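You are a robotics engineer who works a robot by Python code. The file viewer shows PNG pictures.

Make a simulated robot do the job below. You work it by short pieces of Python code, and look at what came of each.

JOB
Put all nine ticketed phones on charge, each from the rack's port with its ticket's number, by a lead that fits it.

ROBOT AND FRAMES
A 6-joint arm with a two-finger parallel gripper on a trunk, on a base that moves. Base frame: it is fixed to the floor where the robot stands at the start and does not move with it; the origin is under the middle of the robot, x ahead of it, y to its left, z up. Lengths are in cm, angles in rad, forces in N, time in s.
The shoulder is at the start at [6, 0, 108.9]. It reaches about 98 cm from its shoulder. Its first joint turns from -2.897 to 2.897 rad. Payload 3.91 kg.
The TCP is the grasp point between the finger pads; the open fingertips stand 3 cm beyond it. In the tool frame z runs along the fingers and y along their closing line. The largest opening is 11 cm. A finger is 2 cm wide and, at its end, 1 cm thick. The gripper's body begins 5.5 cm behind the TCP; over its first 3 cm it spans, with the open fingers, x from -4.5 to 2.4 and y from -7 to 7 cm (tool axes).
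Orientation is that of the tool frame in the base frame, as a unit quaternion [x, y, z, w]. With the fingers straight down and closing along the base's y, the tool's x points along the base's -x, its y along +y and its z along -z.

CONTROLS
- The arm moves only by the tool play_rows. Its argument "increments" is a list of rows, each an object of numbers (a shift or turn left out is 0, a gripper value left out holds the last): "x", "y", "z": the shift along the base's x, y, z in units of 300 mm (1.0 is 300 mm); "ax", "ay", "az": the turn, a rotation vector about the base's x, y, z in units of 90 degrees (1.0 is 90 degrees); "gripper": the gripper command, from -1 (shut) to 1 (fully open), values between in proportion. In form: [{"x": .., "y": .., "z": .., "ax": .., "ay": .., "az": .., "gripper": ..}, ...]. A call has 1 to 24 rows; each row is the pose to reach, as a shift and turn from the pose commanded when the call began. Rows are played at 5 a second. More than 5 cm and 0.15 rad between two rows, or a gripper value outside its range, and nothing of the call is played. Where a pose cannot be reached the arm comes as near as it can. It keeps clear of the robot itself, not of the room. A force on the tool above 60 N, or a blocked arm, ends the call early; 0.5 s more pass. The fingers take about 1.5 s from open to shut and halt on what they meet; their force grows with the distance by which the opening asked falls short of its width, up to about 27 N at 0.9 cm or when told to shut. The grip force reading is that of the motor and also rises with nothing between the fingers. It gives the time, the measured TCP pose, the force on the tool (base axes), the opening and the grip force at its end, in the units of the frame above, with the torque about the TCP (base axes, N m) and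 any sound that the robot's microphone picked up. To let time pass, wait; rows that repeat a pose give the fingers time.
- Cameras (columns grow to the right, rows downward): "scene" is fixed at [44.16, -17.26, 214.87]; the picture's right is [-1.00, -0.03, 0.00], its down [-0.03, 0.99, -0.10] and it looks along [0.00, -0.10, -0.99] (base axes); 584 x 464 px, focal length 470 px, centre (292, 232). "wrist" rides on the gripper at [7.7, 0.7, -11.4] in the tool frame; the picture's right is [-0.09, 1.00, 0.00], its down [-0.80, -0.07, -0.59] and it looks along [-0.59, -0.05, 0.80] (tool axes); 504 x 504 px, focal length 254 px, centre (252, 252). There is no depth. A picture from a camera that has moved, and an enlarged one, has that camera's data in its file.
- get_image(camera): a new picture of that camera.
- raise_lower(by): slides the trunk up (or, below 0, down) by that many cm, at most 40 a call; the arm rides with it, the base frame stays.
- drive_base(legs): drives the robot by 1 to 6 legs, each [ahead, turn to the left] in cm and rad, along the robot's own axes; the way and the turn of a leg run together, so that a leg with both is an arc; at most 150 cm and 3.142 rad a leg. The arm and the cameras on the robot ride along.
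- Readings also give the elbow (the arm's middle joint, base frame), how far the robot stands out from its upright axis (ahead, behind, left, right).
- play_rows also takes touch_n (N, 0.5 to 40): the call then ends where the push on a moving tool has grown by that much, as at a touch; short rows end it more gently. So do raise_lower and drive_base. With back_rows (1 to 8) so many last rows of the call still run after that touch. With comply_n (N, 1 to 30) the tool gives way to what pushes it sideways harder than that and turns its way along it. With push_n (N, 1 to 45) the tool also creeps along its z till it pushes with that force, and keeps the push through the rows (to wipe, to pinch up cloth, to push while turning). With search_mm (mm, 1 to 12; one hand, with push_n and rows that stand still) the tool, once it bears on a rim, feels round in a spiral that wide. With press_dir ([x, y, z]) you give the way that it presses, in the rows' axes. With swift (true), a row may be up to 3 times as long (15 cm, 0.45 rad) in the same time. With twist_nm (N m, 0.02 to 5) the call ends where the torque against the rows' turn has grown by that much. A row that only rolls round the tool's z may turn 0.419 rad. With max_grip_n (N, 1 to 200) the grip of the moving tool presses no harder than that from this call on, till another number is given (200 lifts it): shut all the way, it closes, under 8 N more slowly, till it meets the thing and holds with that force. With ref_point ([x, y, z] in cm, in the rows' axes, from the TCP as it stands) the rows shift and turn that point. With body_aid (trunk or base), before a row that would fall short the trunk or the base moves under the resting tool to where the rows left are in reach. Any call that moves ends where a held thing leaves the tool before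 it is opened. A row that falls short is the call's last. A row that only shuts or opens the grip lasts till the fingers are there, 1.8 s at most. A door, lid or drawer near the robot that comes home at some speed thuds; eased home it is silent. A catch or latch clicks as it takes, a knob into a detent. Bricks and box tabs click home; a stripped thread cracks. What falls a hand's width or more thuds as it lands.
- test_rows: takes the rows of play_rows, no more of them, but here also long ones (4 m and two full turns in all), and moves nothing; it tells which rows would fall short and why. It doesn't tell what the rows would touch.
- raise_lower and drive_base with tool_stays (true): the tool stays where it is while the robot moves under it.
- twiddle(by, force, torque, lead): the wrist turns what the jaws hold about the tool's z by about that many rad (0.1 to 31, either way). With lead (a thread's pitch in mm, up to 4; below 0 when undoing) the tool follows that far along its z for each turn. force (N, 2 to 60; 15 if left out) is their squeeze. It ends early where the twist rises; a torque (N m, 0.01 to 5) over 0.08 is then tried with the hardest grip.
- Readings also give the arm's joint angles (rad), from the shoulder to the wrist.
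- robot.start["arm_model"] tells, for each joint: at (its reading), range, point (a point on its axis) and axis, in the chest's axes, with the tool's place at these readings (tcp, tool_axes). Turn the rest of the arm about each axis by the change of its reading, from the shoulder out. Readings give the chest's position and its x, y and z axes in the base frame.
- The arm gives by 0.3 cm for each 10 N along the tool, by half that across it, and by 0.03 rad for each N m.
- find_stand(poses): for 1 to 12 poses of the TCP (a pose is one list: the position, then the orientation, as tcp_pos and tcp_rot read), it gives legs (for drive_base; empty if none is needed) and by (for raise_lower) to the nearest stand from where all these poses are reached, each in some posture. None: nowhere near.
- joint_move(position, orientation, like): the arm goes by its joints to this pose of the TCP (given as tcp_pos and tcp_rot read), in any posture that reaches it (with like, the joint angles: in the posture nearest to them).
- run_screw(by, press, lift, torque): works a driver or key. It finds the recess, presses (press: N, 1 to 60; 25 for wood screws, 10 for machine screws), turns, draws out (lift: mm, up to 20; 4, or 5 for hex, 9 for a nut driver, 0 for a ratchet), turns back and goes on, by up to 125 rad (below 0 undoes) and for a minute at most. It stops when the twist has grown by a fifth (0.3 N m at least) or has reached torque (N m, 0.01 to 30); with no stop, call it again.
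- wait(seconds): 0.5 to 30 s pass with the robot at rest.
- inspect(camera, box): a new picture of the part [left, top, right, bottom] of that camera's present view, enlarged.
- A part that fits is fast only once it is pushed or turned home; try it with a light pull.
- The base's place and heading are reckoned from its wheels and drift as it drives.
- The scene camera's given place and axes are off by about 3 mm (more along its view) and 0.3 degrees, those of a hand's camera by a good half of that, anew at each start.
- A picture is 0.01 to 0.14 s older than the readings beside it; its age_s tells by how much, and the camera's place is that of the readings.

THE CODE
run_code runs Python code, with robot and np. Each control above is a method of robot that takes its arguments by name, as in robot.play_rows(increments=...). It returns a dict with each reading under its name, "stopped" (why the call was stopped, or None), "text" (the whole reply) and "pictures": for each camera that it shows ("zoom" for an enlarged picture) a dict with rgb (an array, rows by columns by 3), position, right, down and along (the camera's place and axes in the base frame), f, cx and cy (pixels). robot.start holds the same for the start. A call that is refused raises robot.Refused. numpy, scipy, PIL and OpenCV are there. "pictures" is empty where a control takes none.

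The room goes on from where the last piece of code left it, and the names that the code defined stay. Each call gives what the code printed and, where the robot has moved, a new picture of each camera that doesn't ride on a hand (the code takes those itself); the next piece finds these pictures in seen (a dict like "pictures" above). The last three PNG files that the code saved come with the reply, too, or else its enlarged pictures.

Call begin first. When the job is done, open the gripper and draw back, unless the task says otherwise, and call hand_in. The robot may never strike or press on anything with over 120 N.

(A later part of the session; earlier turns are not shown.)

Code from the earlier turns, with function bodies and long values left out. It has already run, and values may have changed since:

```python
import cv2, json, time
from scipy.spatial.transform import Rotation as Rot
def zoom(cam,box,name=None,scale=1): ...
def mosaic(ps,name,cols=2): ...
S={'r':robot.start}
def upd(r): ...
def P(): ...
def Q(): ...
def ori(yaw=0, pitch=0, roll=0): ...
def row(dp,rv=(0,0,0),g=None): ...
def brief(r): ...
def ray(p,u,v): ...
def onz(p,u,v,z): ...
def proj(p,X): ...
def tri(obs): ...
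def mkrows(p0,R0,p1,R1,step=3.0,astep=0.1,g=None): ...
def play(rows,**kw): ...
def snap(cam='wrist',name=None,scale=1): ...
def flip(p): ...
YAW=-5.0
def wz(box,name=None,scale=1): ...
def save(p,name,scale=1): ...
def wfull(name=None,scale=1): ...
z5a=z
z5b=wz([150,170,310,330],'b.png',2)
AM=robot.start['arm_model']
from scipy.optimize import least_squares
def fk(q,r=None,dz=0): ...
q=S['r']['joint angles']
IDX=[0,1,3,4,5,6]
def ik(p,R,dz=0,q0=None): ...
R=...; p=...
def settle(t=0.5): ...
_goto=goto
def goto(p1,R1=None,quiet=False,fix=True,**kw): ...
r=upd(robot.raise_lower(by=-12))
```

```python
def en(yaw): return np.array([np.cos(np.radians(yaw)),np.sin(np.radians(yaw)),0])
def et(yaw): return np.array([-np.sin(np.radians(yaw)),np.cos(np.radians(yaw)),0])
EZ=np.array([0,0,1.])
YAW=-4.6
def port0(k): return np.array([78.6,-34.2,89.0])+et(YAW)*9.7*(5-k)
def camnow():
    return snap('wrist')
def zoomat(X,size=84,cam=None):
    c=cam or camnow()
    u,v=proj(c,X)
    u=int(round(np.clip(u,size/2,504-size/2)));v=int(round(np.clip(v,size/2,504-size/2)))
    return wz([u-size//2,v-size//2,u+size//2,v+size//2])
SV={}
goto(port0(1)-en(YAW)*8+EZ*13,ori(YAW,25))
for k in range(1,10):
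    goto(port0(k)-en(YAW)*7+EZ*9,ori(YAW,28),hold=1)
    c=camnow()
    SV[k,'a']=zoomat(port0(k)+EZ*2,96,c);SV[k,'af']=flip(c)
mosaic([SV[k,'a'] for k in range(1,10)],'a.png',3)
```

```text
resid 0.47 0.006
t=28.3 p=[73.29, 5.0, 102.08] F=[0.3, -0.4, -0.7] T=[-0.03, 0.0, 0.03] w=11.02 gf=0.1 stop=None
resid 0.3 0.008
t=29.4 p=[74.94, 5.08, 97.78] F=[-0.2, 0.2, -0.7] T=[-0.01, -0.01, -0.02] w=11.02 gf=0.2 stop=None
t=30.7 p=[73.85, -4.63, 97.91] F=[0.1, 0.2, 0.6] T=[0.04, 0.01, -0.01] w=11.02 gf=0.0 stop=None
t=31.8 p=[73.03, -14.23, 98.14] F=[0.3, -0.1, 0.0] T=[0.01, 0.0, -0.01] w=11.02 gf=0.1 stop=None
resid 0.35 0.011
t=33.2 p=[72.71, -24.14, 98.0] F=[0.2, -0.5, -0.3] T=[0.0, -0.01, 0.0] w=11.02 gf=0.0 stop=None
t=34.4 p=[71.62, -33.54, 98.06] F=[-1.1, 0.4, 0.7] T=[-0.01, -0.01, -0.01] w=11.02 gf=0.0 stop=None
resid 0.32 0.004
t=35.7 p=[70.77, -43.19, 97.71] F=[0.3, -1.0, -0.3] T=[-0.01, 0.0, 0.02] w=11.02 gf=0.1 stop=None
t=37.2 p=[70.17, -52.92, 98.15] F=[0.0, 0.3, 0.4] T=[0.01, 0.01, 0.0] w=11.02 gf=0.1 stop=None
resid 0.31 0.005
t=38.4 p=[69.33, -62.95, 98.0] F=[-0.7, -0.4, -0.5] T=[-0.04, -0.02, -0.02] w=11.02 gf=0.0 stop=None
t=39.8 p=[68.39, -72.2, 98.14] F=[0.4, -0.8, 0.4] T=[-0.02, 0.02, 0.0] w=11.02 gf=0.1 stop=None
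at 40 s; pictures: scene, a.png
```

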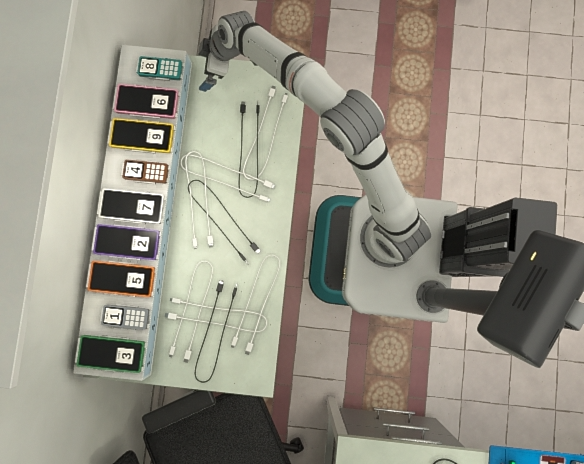

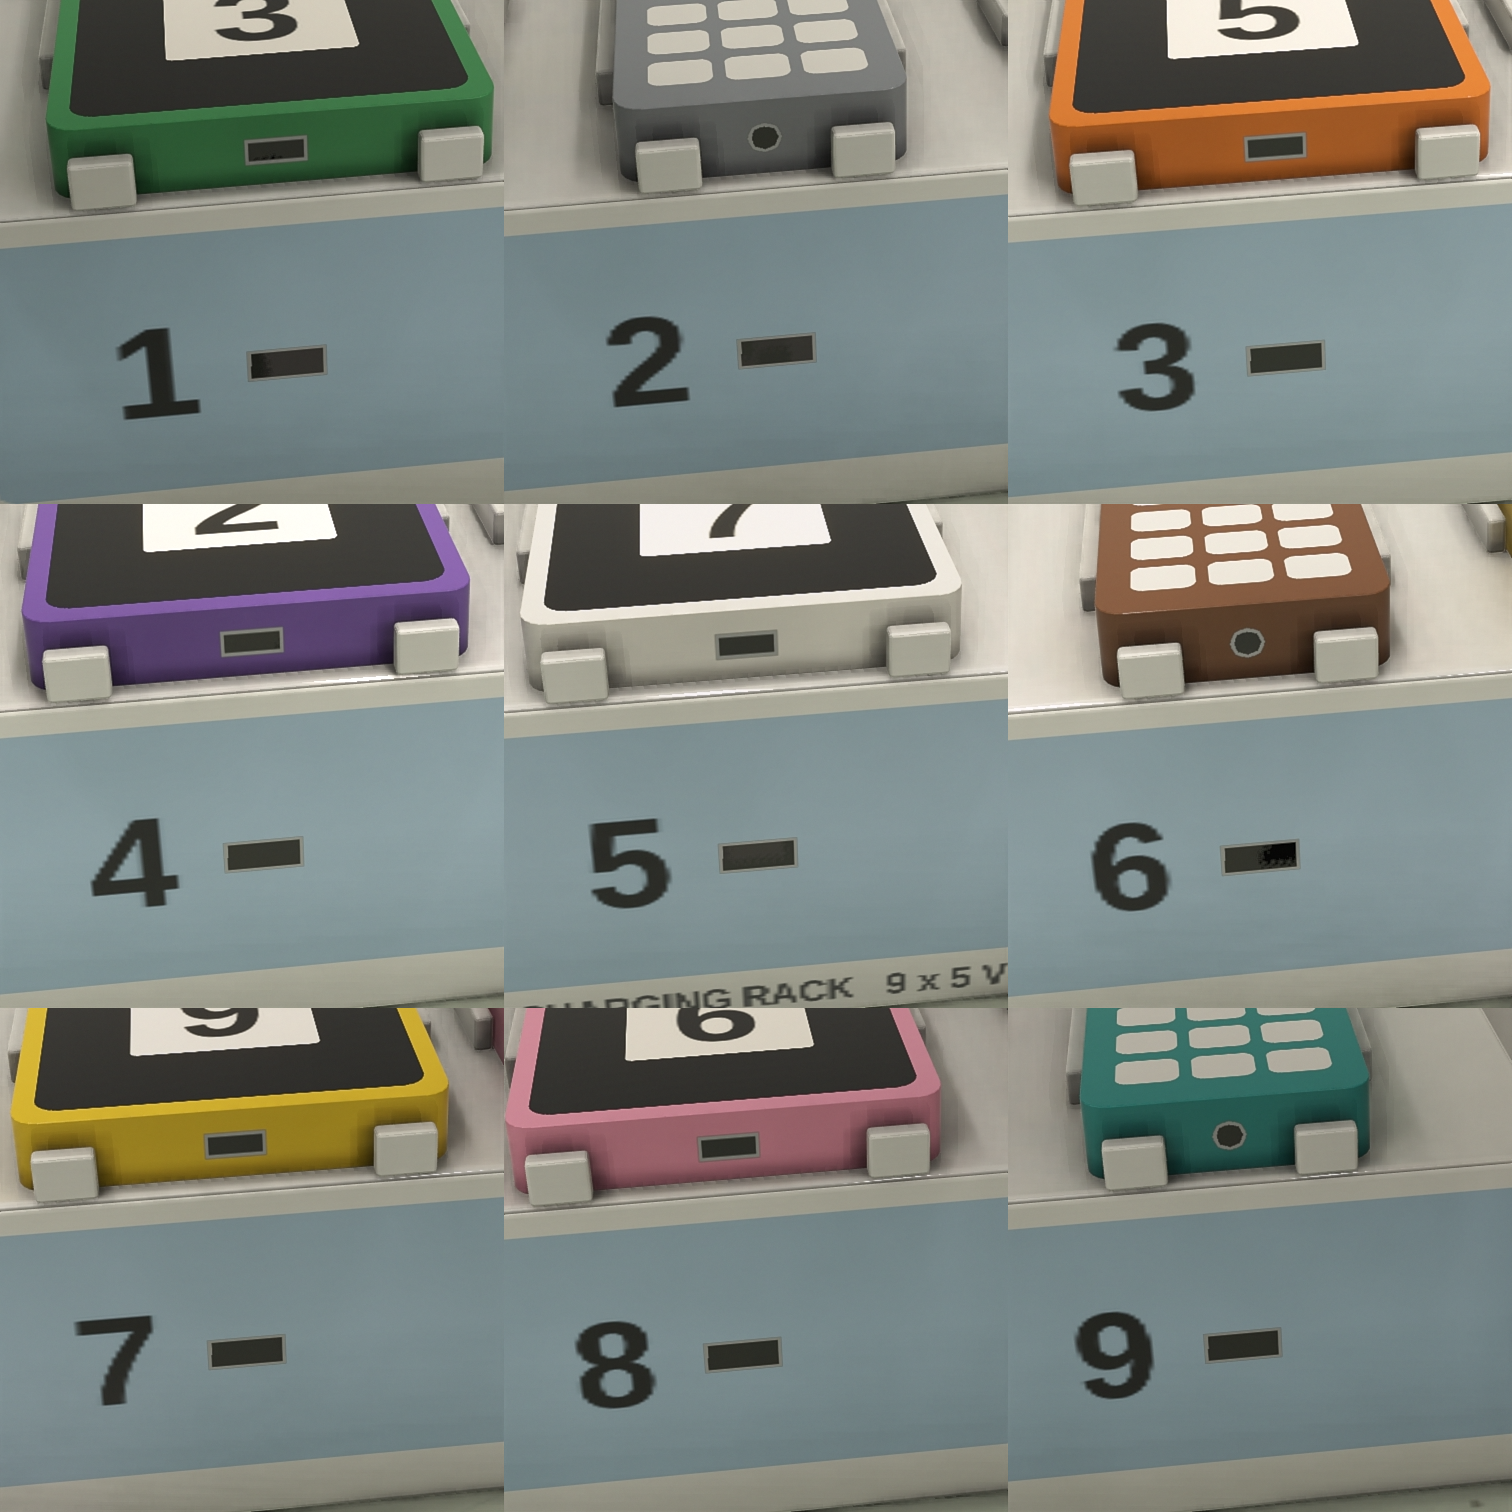

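```python
for k in range(9,0,-1):
    goto(port0(k)-en(YAW)*4.5+EZ*9.5-et(YAW)*(2.0 if k<5 else -2.0),ori(YAW,3),hold=1,quiet=True)
    c=camnow()
    SV[k,'b']=zoomat(port0(k)+EZ*2,96,c);SV[k,'bf']=flip(c)
mosaic([SV[k,'b'] for k in range(1,10)],'a.png',3)
print(brief(S['r']))
```

```text
resid 0.33 0.01
resid 0.31 0.003
t=51.4 p=[76.83, 2.72, 98.65] F=[0.3, 0.7, 0.9] T=[0.01, -0.01, -0.01] w=11.02 gf=0.0 stop=None
at 51 s; pictures: scene, a.png
```

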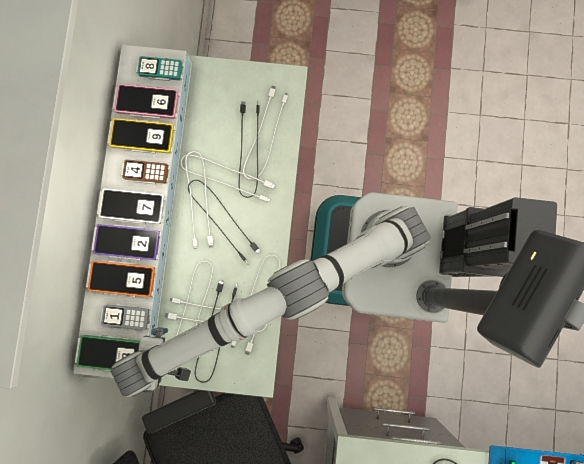

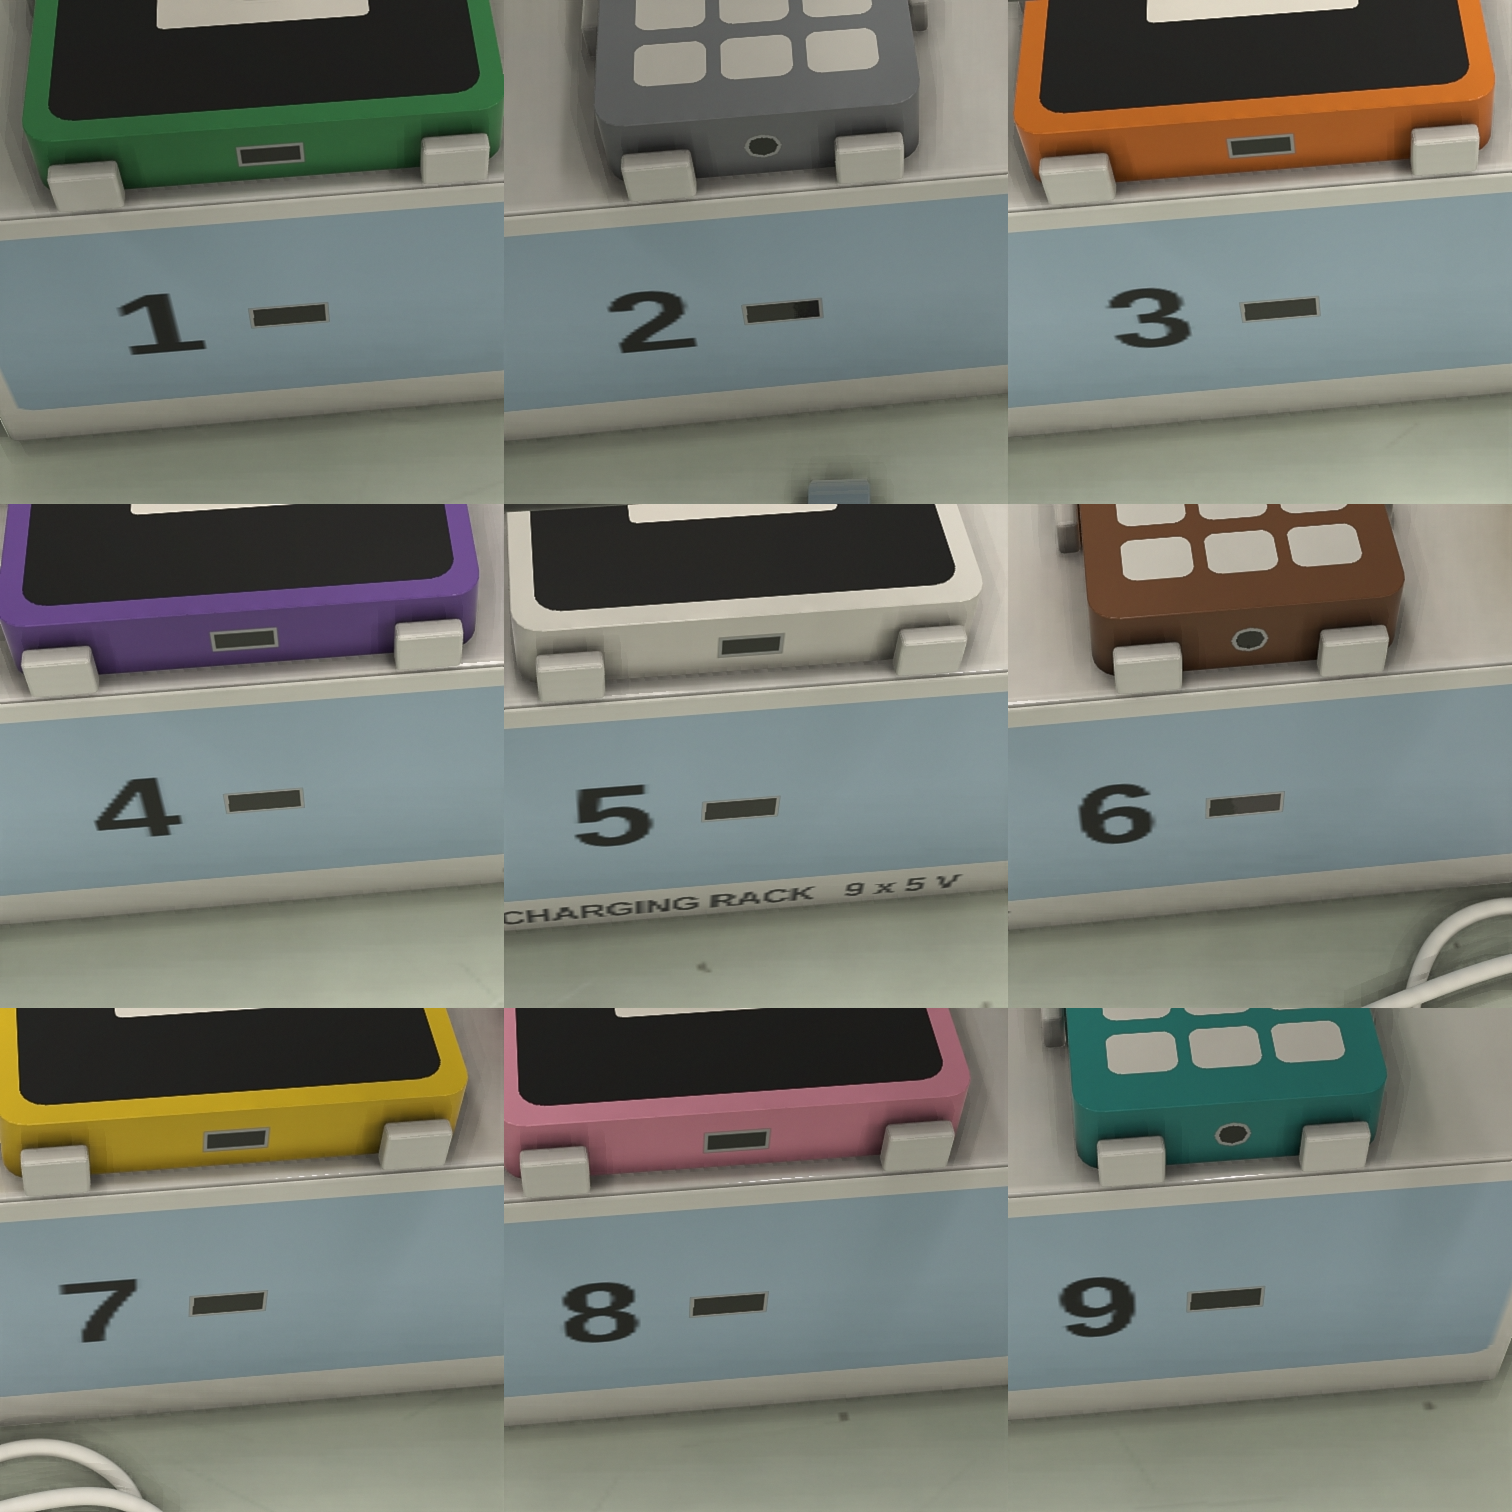

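```python
from scipy import ndimage as ndi
def hole(p,u,v,rad=50):
    g=p['rgb'].astype(float).max(2) if False else p['rgb'].astype(float).mean(2)
    g=ndi.gaussian_filter(g,0.6)
    u=int(round(u));v=int(round(v))
    inner=np.median(g[v-3:v+4,u-3:u+4])
    rgb=ndi.gaussian_filter(p['rgb'].astype(float),(0.6,0.6,0))
    m=(g<max(inner,45)+28)
    lab,n=ndi.label(m);l=lab[v,u]
    if l==0:return None
    mm=ndi.binary_fill_holes(lab==l)
    yy,xx=np.nonzero(mm)
    return xx.mean()+.5,yy.mean()+.5,mm.sum(),np.ptp(xx)+1,np.ptp(yy)+1
ga={1:((287,363),(276,150)),2:((776,350),(764,137)),3:((1286,357),(1275,147)),4:((263,854),(251,642)),5:((758,856),(746,645)),6:((1260,857),(1247,643)),7:((246,1352),(235,1144)),8:((743,1355),(728,1147)),9:((1242,1345),(1229,1135))}
gb={1:((289,315),(270,154)),2:((782,311),(763,145)),3:((1280,309),(1260,146)),4:((264,800),(244,639)),5:((741,808),(750,645)),6:((1244,804),(1249,639)),7:((228,1303),(236,1139)),8:((728,1304),(737,1141)),9:((1225,1298),(1233,1134))}
OBS={}
for k in range(1,10):
    for i,nm in enumerate('PS'):
        o=[]
        for s,g in (('a',ga),('b',gb)):
            u,v=g[k][i];u%=504;v%=504
            h=hole(SV[k,s],u,v)
            if h is None or abs(h[0]-u)>3 or abs(h[1]-v)>3: print('bad',k,nm,s,h);h=(u,v)
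            o.append((SV[k,s],h[0],h[1]))
        OBS[nm,k]=o
        X,e=tri(o);print(nm,k,X.round(2),e,h[2:])
```

```text
P 1 [82.16  3.95 88.08] [[-2.6, -0.4], [2.5, 0.5]] (np.int64(1150), np.int64(73), np.int64(22))
S 1 [82.51  3.92 92.48] [[-2.4, -0.4], [2.4, 0.5]] (np.int64(817), np.int64(61), np.int64(18))
P 2 [81.37 -5.52 88.37] [[1.0, 0.1], [-1.0, -0.3]] (np.int64(1189), np.int64(73), np.int64(23))
S 2 [81.74 -5.55 92.76] [[0.7, 0.1], [-0.7, -0.3]] (np.int64(392), np.int64(29), np.int64(17))
P 3 [ 80.75 -15.18  88.19] [[-5.8, -1.2], [5.8, 1.1]] (np.int64(1159), np.int64(73), np.int64(22))
S 3 [ 81.16 -15.21  92.53] [[-5.9, -1.2], [6.4, 1.2]] (np.int64(797), np.int64(60), np.int64(18))
P 4 [ 80.18 -24.7   88.16] [[-4.1, -0.7], [3.7, 0.7]] (np.int64(1145), np.int64(73), np.int64(22))
S 4 [ 80.59 -24.74  92.51] [[-3.9, -0.7], [3.8, 0.8]] (np.int64(794), np.int64(60), np.int64(17))
P 5 [ 79.35 -34.26  88.23] [[-0.4, 0.0], [0.5, -0.1]] (np.int64(1129), np.int64(71), np.int64(22))
S 5 [ 79.75 -34.3   92.54] [[-0.4, 0.1], [0.5, -0.1]] (np.int64(775), np.int64(58), np.int64(17))
P 6 [ 78.68 -43.87  88.19] [[-1.7, 0.4], [1.8, -0.5]] (np.int64(1160), np.int64(72), np.int64(23))
S 6 [ 79.08 -43.91  92.58] [[-1.6, 0.4], [1.9, -0.5]] (np.int64(369), np.int64(28), np.int64(18))
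P 7 [ 78.07 -53.45  88.16] [[0.3, -0.1], [-0.3, -0.0]] (np.int64(1133), np.int64(71), np.int64(21))
S 7 [ 78.44 -53.48  92.53] [[0.3, -0.1], [-0.3, -0.0]] (np.int64(776), np.int64(58), np.int64(17))
P 8 [ 77.15 -62.96  88.32] [[1.7, -0.8], [-1.9, 0.8]] (np.int64(1141), np.int64(72), np.int64(22))
S 8 [ 77.52 -62.99  92.63] [[1.9, -0.9], [-2.2, 0.9]] (np.int64(799), np.int64(58), np.int64(18))
P 9 [ 76.39 -72.6   88.45] [[-0.8, 0.3], [0.8, -0.1]] (np.int64(1126), np.int64(71), np.int64(22))
S 9 [ 76.81 -72.65  92.75] [[-0.8, 0.3], [1.0, -0.1]] (np.int64(373), np.int64(28), np.int64(17))
at 51 s; pictures: none, as the robot has not moved
```

```python
# rack model fit
ks=np.arange(1,10)
PP=np.array([tri(OBS['P',k])[0] for k in ks]);SS=np.array([tri(OBS['S',k])[0] for k in ks])
cf=np.polyfit(5-ks,PP,1);print(cf, np.degrees(np.arctan2(-cf[0,0],cf[0,1])),np.linalg.norm(cf[0]))
YAW=float(np.degrees(np.arctan2(-cf[0,0],cf[0,1])))
d=SS-PP;print((d@np.array([en(YAW),et(YAW),EZ]).T).round(3))
goto([66,-12,100],ori(YAW,0),g=-0.7,hold=6)
t1=wfull('a.png',2)
tz=wz([210,130,294,214],'b.png',2)
```

```text
[[ 7.10207532e-01  9.57146355e+00 -2.13495772e-02]
 [ 7.93446539e+01 -3.42878449e+01  8.82372654e+01]] -4.2435997738601605 9.597800011652334
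[[ 3.500e-01 -4.000e-03  4.397e+00]
 [ 3.720e-01 -4.000e-03  4.389e+00]
 [ 4.090e-01 -4.000e-03  4.340e+00]
 [ 4.130e-01 -7.000e-03  4.352e+00]
 [ 4.050e-01 -8.000e-03  4.312e+00]
 [ 4.050e-01 -9.000e-03  4.390e+00]
 [ 3.660e-01 -0.000e+00  4.373e+00]
 [ 3.740e-01 -2.000e-03  4.311e+00]
 [ 4.170e-01 -1.000e-02  4.307e+00]]
resid 0.45 0.004
t=54.1 p=[66.39, -11.78, 100.08] F=[-1.1, -0.4, 0.4] T=[-0.02, 0.01, -0.01] w=1.72 gf=0.0 stop=None
at 54 s; pictures: scene, a.png, b.png
```

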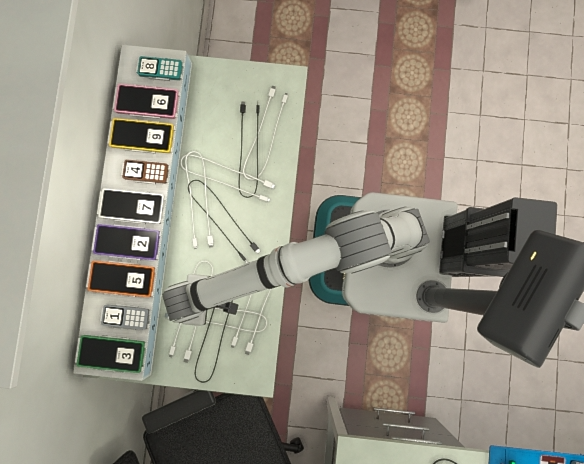

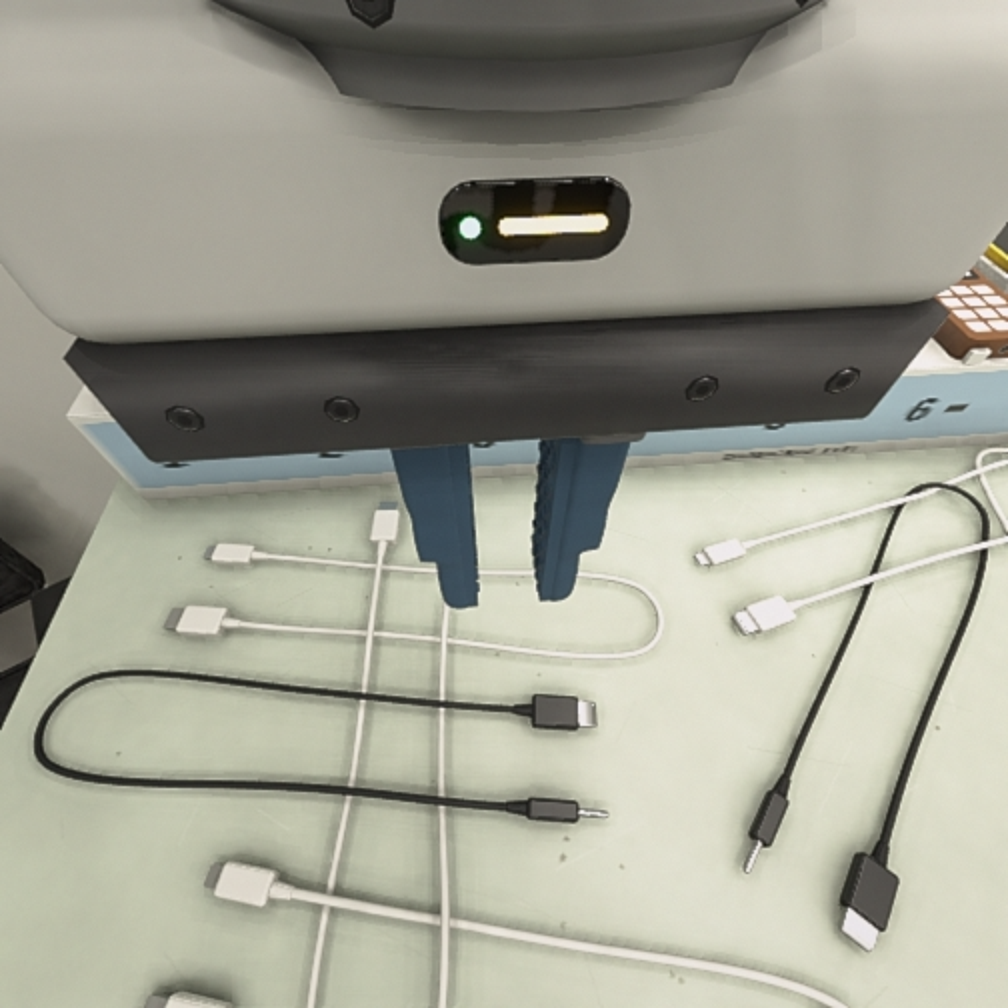

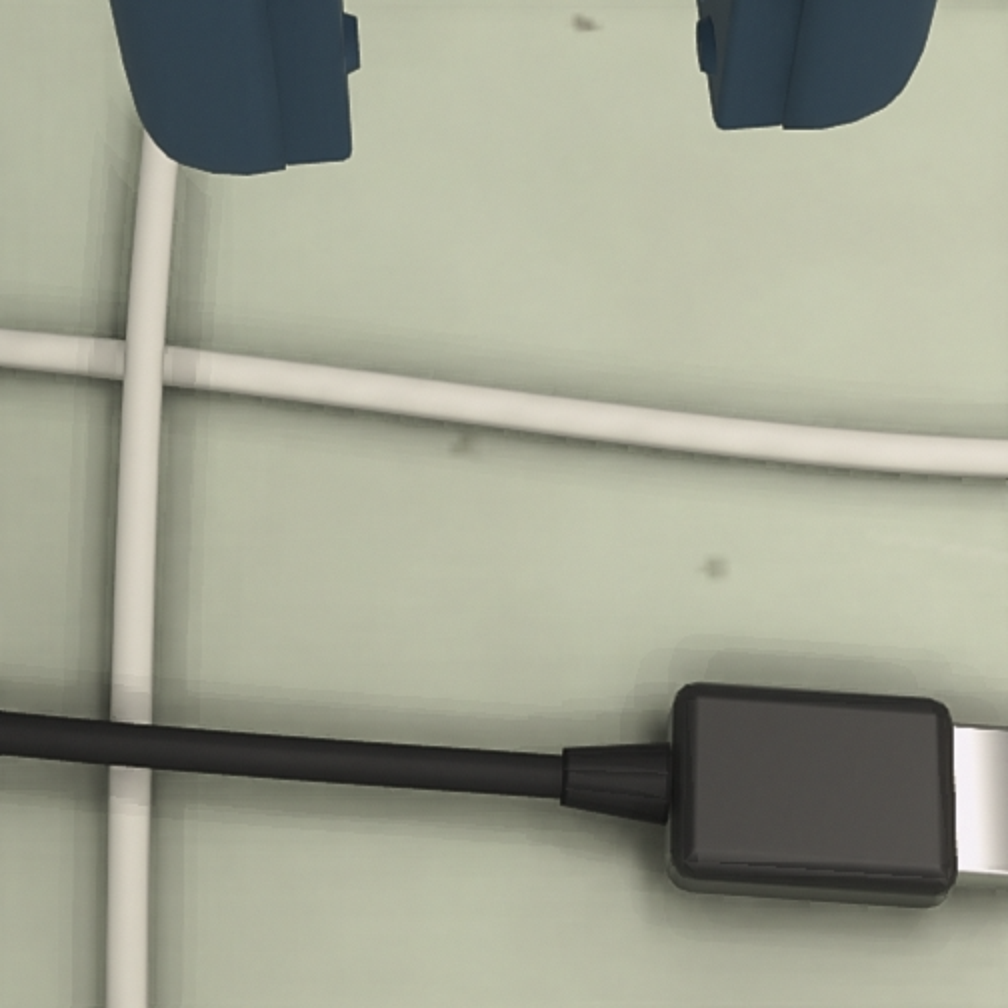

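```python
X=onz(t1,665/2,770/2,84.3);print(X)
goto([X[0],X[1],91],ori(YAW,0),hold=1)
t2=wfull('a.png',2)
rows=[row([0,0,-0.25*k]) for k in range(1,21)]
r=play(rows,touch_n=2.5);print(r['text'])
r=settle();print(r['text'])
t3=wfull('b.png',2)
```

```text
[ 61.55483082 -18.74211494  84.3       ]
resid 0.33 0.004
t=55.6 p=[61.36, -18.83, 90.75] F=[0.8, -0.5, 0.0] T=[0.01, -0.05, 0.01] w=1.72 gf=0.1 stop=None
time: 59.6
tcp_pos: [61.42, -18.89, 87.01]
tcp_rot: [0.035, 0.999, 0.001, 0.0]
force: [0.5, -0.2, 1.0]
torque: [-0.04, -0.02, 0.03]
grip_width: 1.72
gripper_force: 0.1
joint angles: [-0.325, 0.367, 0.0, 2.056, 0.002, 0.719, 0.309]
elbow: [35.08, -25.25, 132.88]
joints allow a turn about the tool's z of: [2.618, -3.316]
trunk travel left (down, up): [-39.4, 21.6]
robot x, y, heading: [11.63, -29.42, -0.089]
stands out: [54.4, 26.0, 26.3, 26.3]
chest position: [11.83, -29.1, 96.88]
chest axes: [[0.9964, -0.0846, -0.0001], [0.0846, 0.9964, 0.0], [0.0001, 0.0, 1.0]]
stopped in row 18: the force on the tool changed by as much as was asked; the commanded pose now lies on the row's line, as far along as the tool got
time: 60.1
tcp_pos: [61.42, -18.89, 87.01]
tcp_rot: [0.035, 0.999, 0.001, 0.0]
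force: [0.5, 1.0, 0.8]
mean force: [0.13, -0.11, 0.88]
torque: [-0.03, -0.04, 0.0]
grip_width: 1.72
gripper_force: 0.0
joint angles: [-0.325, 0.367, 0.0, 2.056, 0.002, 0.719, 0.309]
elbow: [35.08, -25.25, 132.88]
trunk travel left (down, up): [-39.4, 21.6]
robot x, y, heading: [11.63, -29.42, -0.089]
stands out: [54.4, 26.0, 26.3, 26.3]
chest position: [11.83, -29.1, 96.88]
chest axes: [[0.9964, -0.0846, -0.0001], [0.0846, 0.9964, 0.0], [0.0001, 0.0, 1.0]]
at 60 s; pictures: scene, a.png, b.png
```

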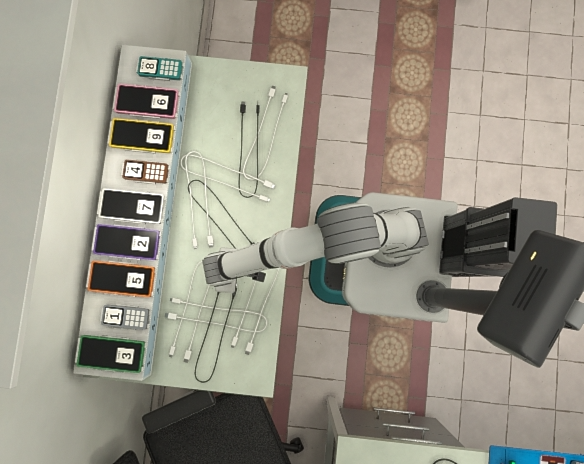

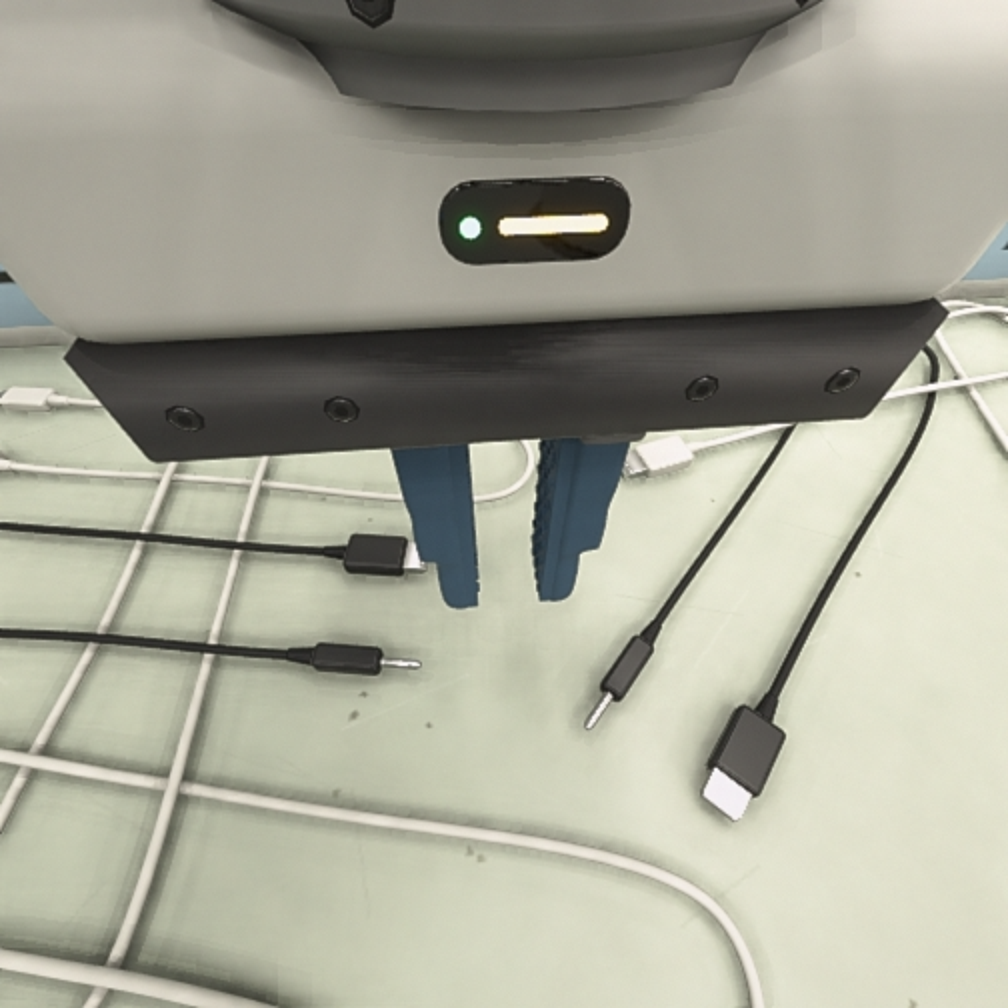

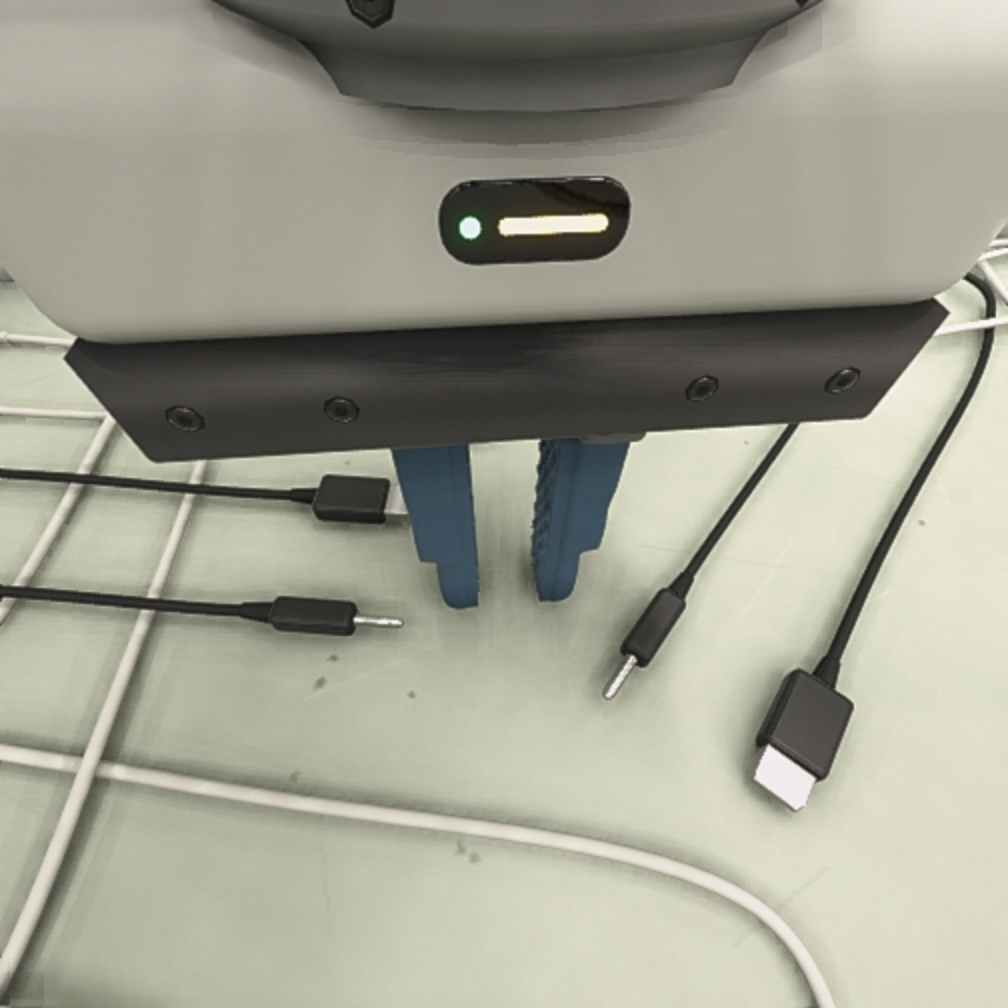

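```python
print(tri([(t1,621/2,866/2),(t2,429/2,725/2),(t3,412/2,694/2)]))
print(tri([(t1,563/2,857/2),(t2,353/2,716/2),(t3,320/2,683/2)]))
print(tri([(t1,937/2,728/2),(t2,857/2,574/2),(t3,922/2,522/2)]))
print(t3['position'])
ZT=84.0
def ortho(p,c,yaw,size=(8,8),res=0.01,z=None,order=1):
    # top-down rectified view on plane z, up in the picture = direction yaw
    c=np.array(c,float).copy()
    if z is not None:c[2]=z
    W=int(size[0]/res);H=int(size[1]/res)
    a,b=np.meshgrid((np.arange(W)+.5-W/2)*res,(np.arange(H)+.5-H/2)*res)
    X=c-a[...,None]*et(yaw)-b[...,None]*en(yaw)
    uv=proj(p,X).astype(np.float32)-0.5
    return cv2.remap(p['rgb'],uv[...,0],uv[...,1],cv2.INTER_CUBIC)
c=camnow()
za=zoomat(onz(t3,352/2,500/2,84.8),84,c);zb=zoomat(onz(t3,330/2,617/2,84.6),84,c)
zc=zoomat(onz(t3,800/2,735/2,84.8),96,c);zd=zoomat(onz(t3,648/2,635/2,84.6),84,c)
mosaic([za,zb,zc,zd],'a.png')
```

```text
(array([ 58.297887  , -15.66047222,  83.92422152]), [[0.2, -0.7], [0.4, 1.1], [-1.0, -0.4]])
(array([ 58.98538396, -13.14960255,  84.04584524]), [[-0.1, -0.1], [0.7, 0.7], [-0.8, -0.7]])
(array([ 61.18979409, -32.95053847,  84.34374319]), [[1.2, 0.1], [0.1, 0.8], [-2.0, -0.7]])
[ 53.79 -17.6   98.48]
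at 60 s; pictures: a.png
```

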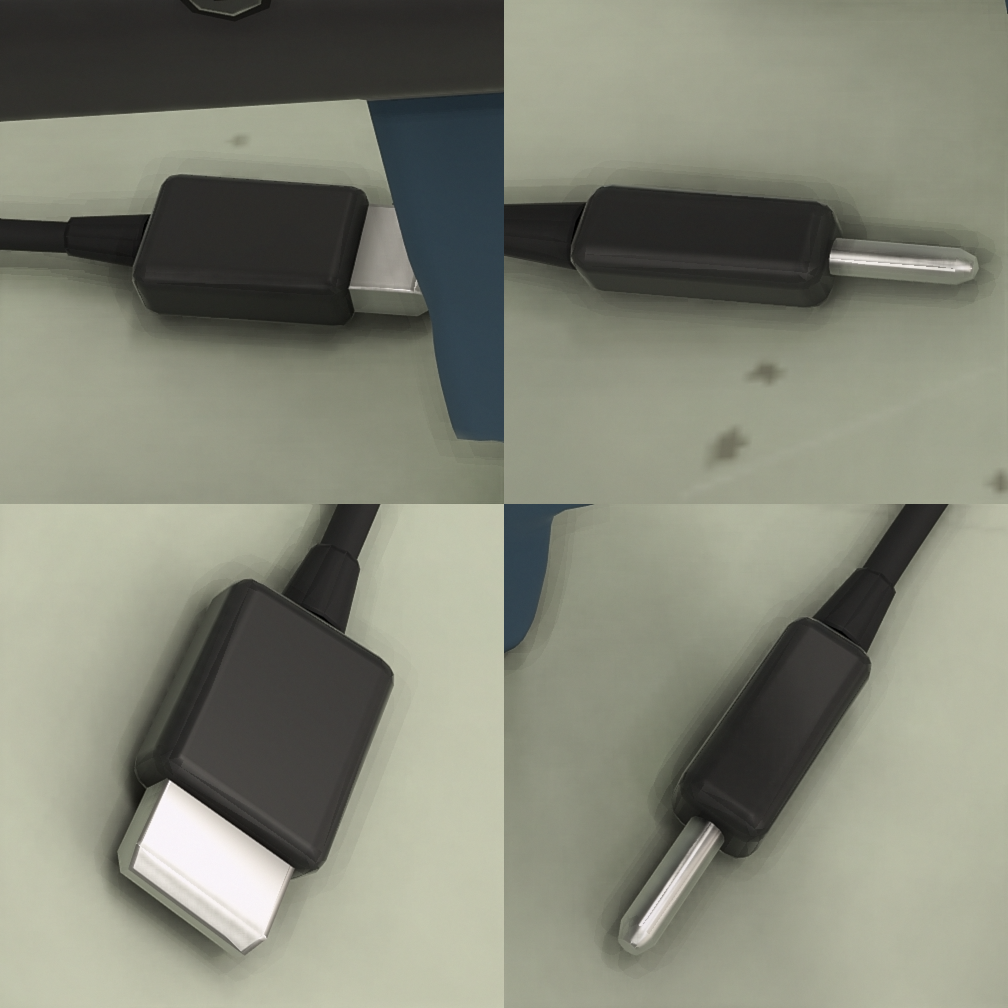

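```python
goto([61.4,-18.9,100],ori(YAW,0))
OV=[]
for y in (-3,-24,-45,-64):
    goto([66+0.07*(y+34),y,103],ori(YAW,-8),hold=1,quiet=True)
    OV.append(wfull())
    OV.append(wz([84,10,420,346]))
goto([38,-68,112],ori(YAW-30,0))
def scene_tiles():
    return [zoom('scene',[u,v,u+146,v+116]) for v in (55,165,280) for u in (155,)]
ST=scene_tiles()
def stitch(ps,c,yaw,size,res,z):
    W=int(size[0]/res);H=int(size[1]/res)
    a,b=np.meshgrid((np.arange(W)+.5-W/2)*res,(np.arange(H)+.5-H/2)*res)
    c=np.array([c[0],c[1],z],float)
    X=c-a[...,None]*et(yaw)-b[...,None]*en(yaw)
    out=np.zeros((H,W,3),np.uint8);best=np.full((H,W),1e9)
    for p in ps:
        uv=proj(p,X).astype(np.float32);h,w=p['rgb'].shape[:2]
        d=np.maximum(abs(uv[...,0]-w/2)/(w/2),abs(uv[...,1]-h/2)/(h/2))
        m=(d<0.995)&(d<best)
        im=cv2.remap(p['rgb'],uv[...,0]-.5,uv[...,1]-.5,cv2.INTER_CUBIC)
        out[m]=im[m];best[m]=d[m]
    return out
save(stitch(ST,[64,-33],YAW,(100,44),0.06,84.4),'a.png')
mosaic(OV[1::2],'b.png')
```

```text
t=61.6 p=[61.44, -18.82, 100.1] F=[0.3, 0.4, 0.2] T=[-0.04, -0.04, -0.01] w=1.72 gf=0.0 stop=None
resid 0.52 0.001
resid 0.49 0.001
resid 0.33 0.004
t=71.5 p=[37.95, -68.32, 111.97] F=[0.1, -0.3, -0.2] T=[0.03, 0.0, 0.01] w=1.72 gf=0.1 stop=None
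at 71 s; pictures: scene, a.png, b.png
```

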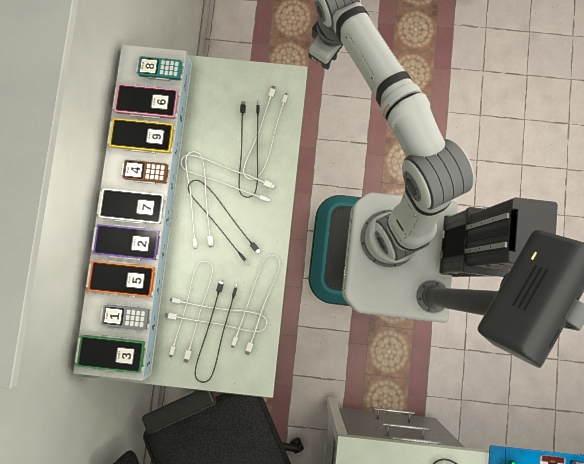

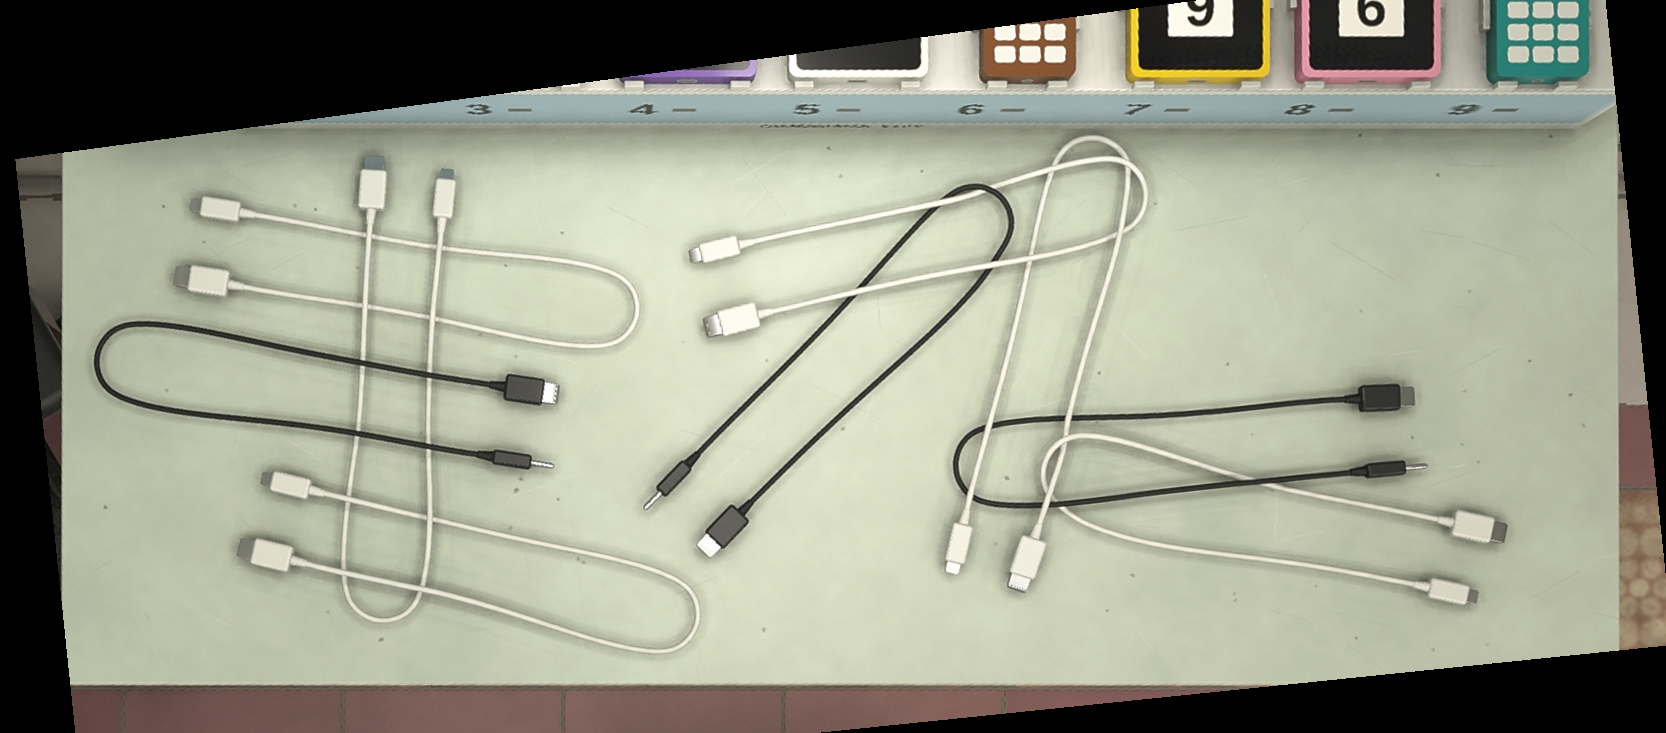

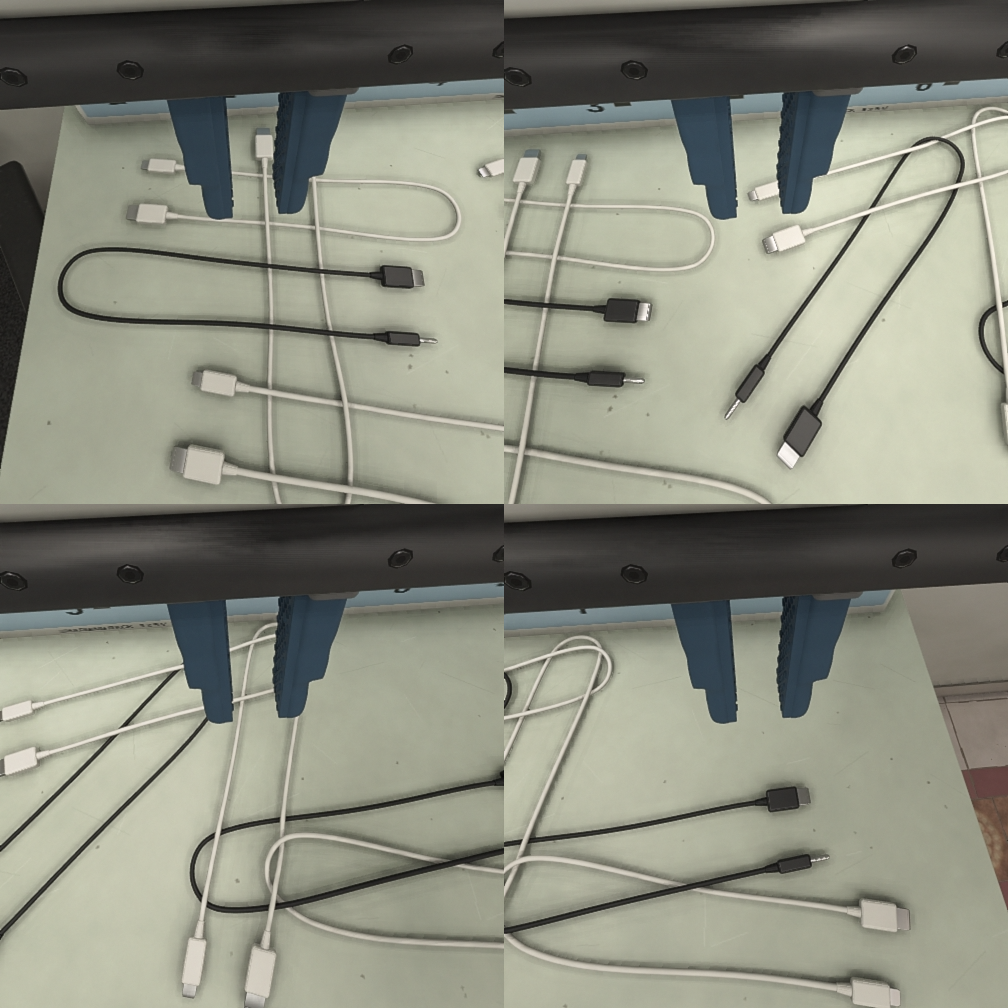

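```python
def m2w(u,v,c=(64,-33),size=(100,44),res=0.06,z=84.4):
    W=int(size[0]/res);H=int(size[1]/res)
    return np.array([c[0],c[1],z])-(u-W/2)*res*et(YAW)-(v-H/2)*res*en(YAW)
X1=m2w(1040,465)+[1,0,0];X2=m2w(1080,205)+[1,0,0];X3=m2w(950,240)+[1,0,0]
goto([55,-50,104],ori(YAW,0),quiet=True)
goto(X1+[2,0,9.5],ori(YAW,0),hold=1)
c=camnow();a=zoomat(X1,130,c)
goto(X2+[-1,2,11],ori(YAW,0),hold=1,g=0.8)
settle(1.5)
c=camnow();b=zoomat(X2,130,c);d=zoomat(X3,130,c)
mosaic([a,b,d,flip(c)],'a.png')
save(a,'b.png',2)
```

```text
resid 0.29 0.009
resid 0.33 0.006
t=75.2 p=[60.19, -45.17, 94.15] F=[-0.1, 0.7, -0.1] T=[0.01, -0.02, -0.02] w=1.72 gf=0.0 stop=None
t=76.8 p=[72.47, -46.35, 95.34] F=[-0.4, 0.1, 0.4] T=[0.01, -0.03, -0.01] w=9.96 gf=0.1 stop=None
at 78 s; pictures: scene, a.png, b.png
```

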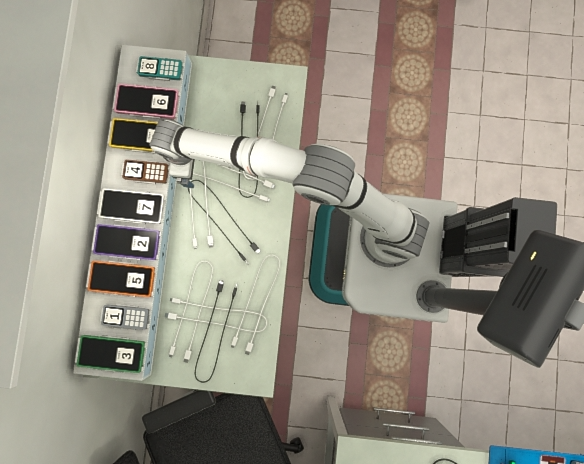

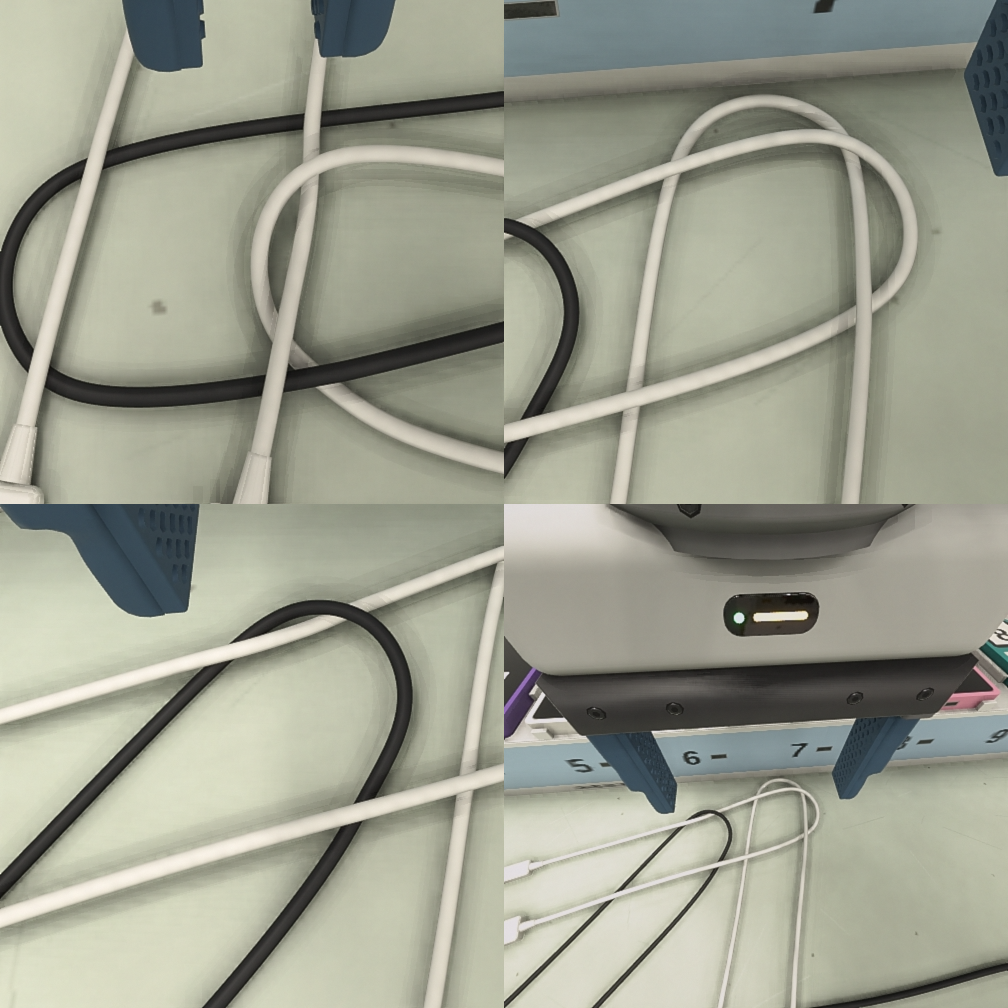

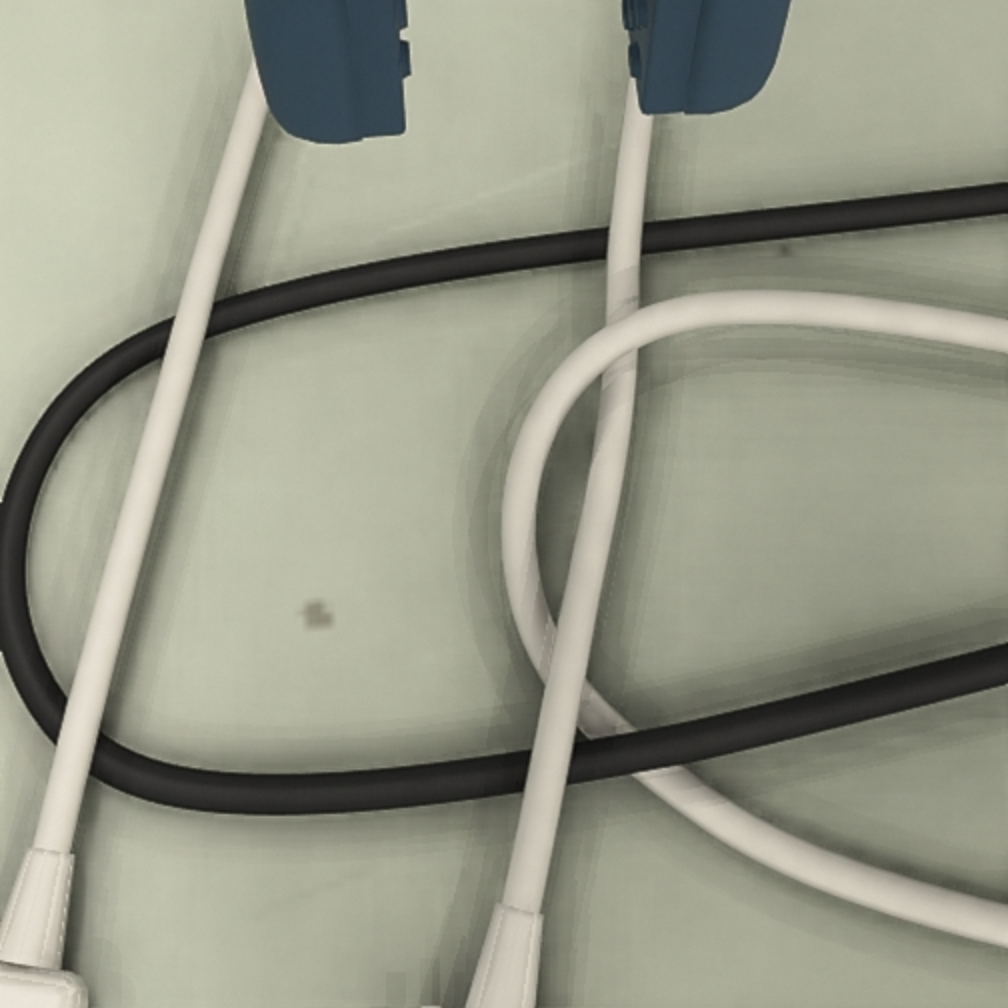

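```python
goto([66,-20,104],ori(YAW,0),quiet=True)
goto([50,5,108],ori(YAW,0),quiet=True)
a=zoom('scene',[215,150,312,227])
b=zoom('scene',[160,135,257,212])
def crop(p,X,h=60,s=4):
    u,v=proj(p,X);u=int(u);v=int(v)
    im=p['rgb'][max(0,v-h):v+h,max(0,u-h):u+h]
    return cv2.resize(im,None,fx=s,fy=s,interpolation=cv2.INTER_CUBIC)
mosaic([crop(a,X1-[1,0,0],90,3),crop(ST[1],X1-[1,0,0],60,4.5),crop(OV[5],X1,67,4),crop(b,X2-[1,0,0],90,3)],'a.png')
```

```text
at 83 s; pictures: scene, a.png
```

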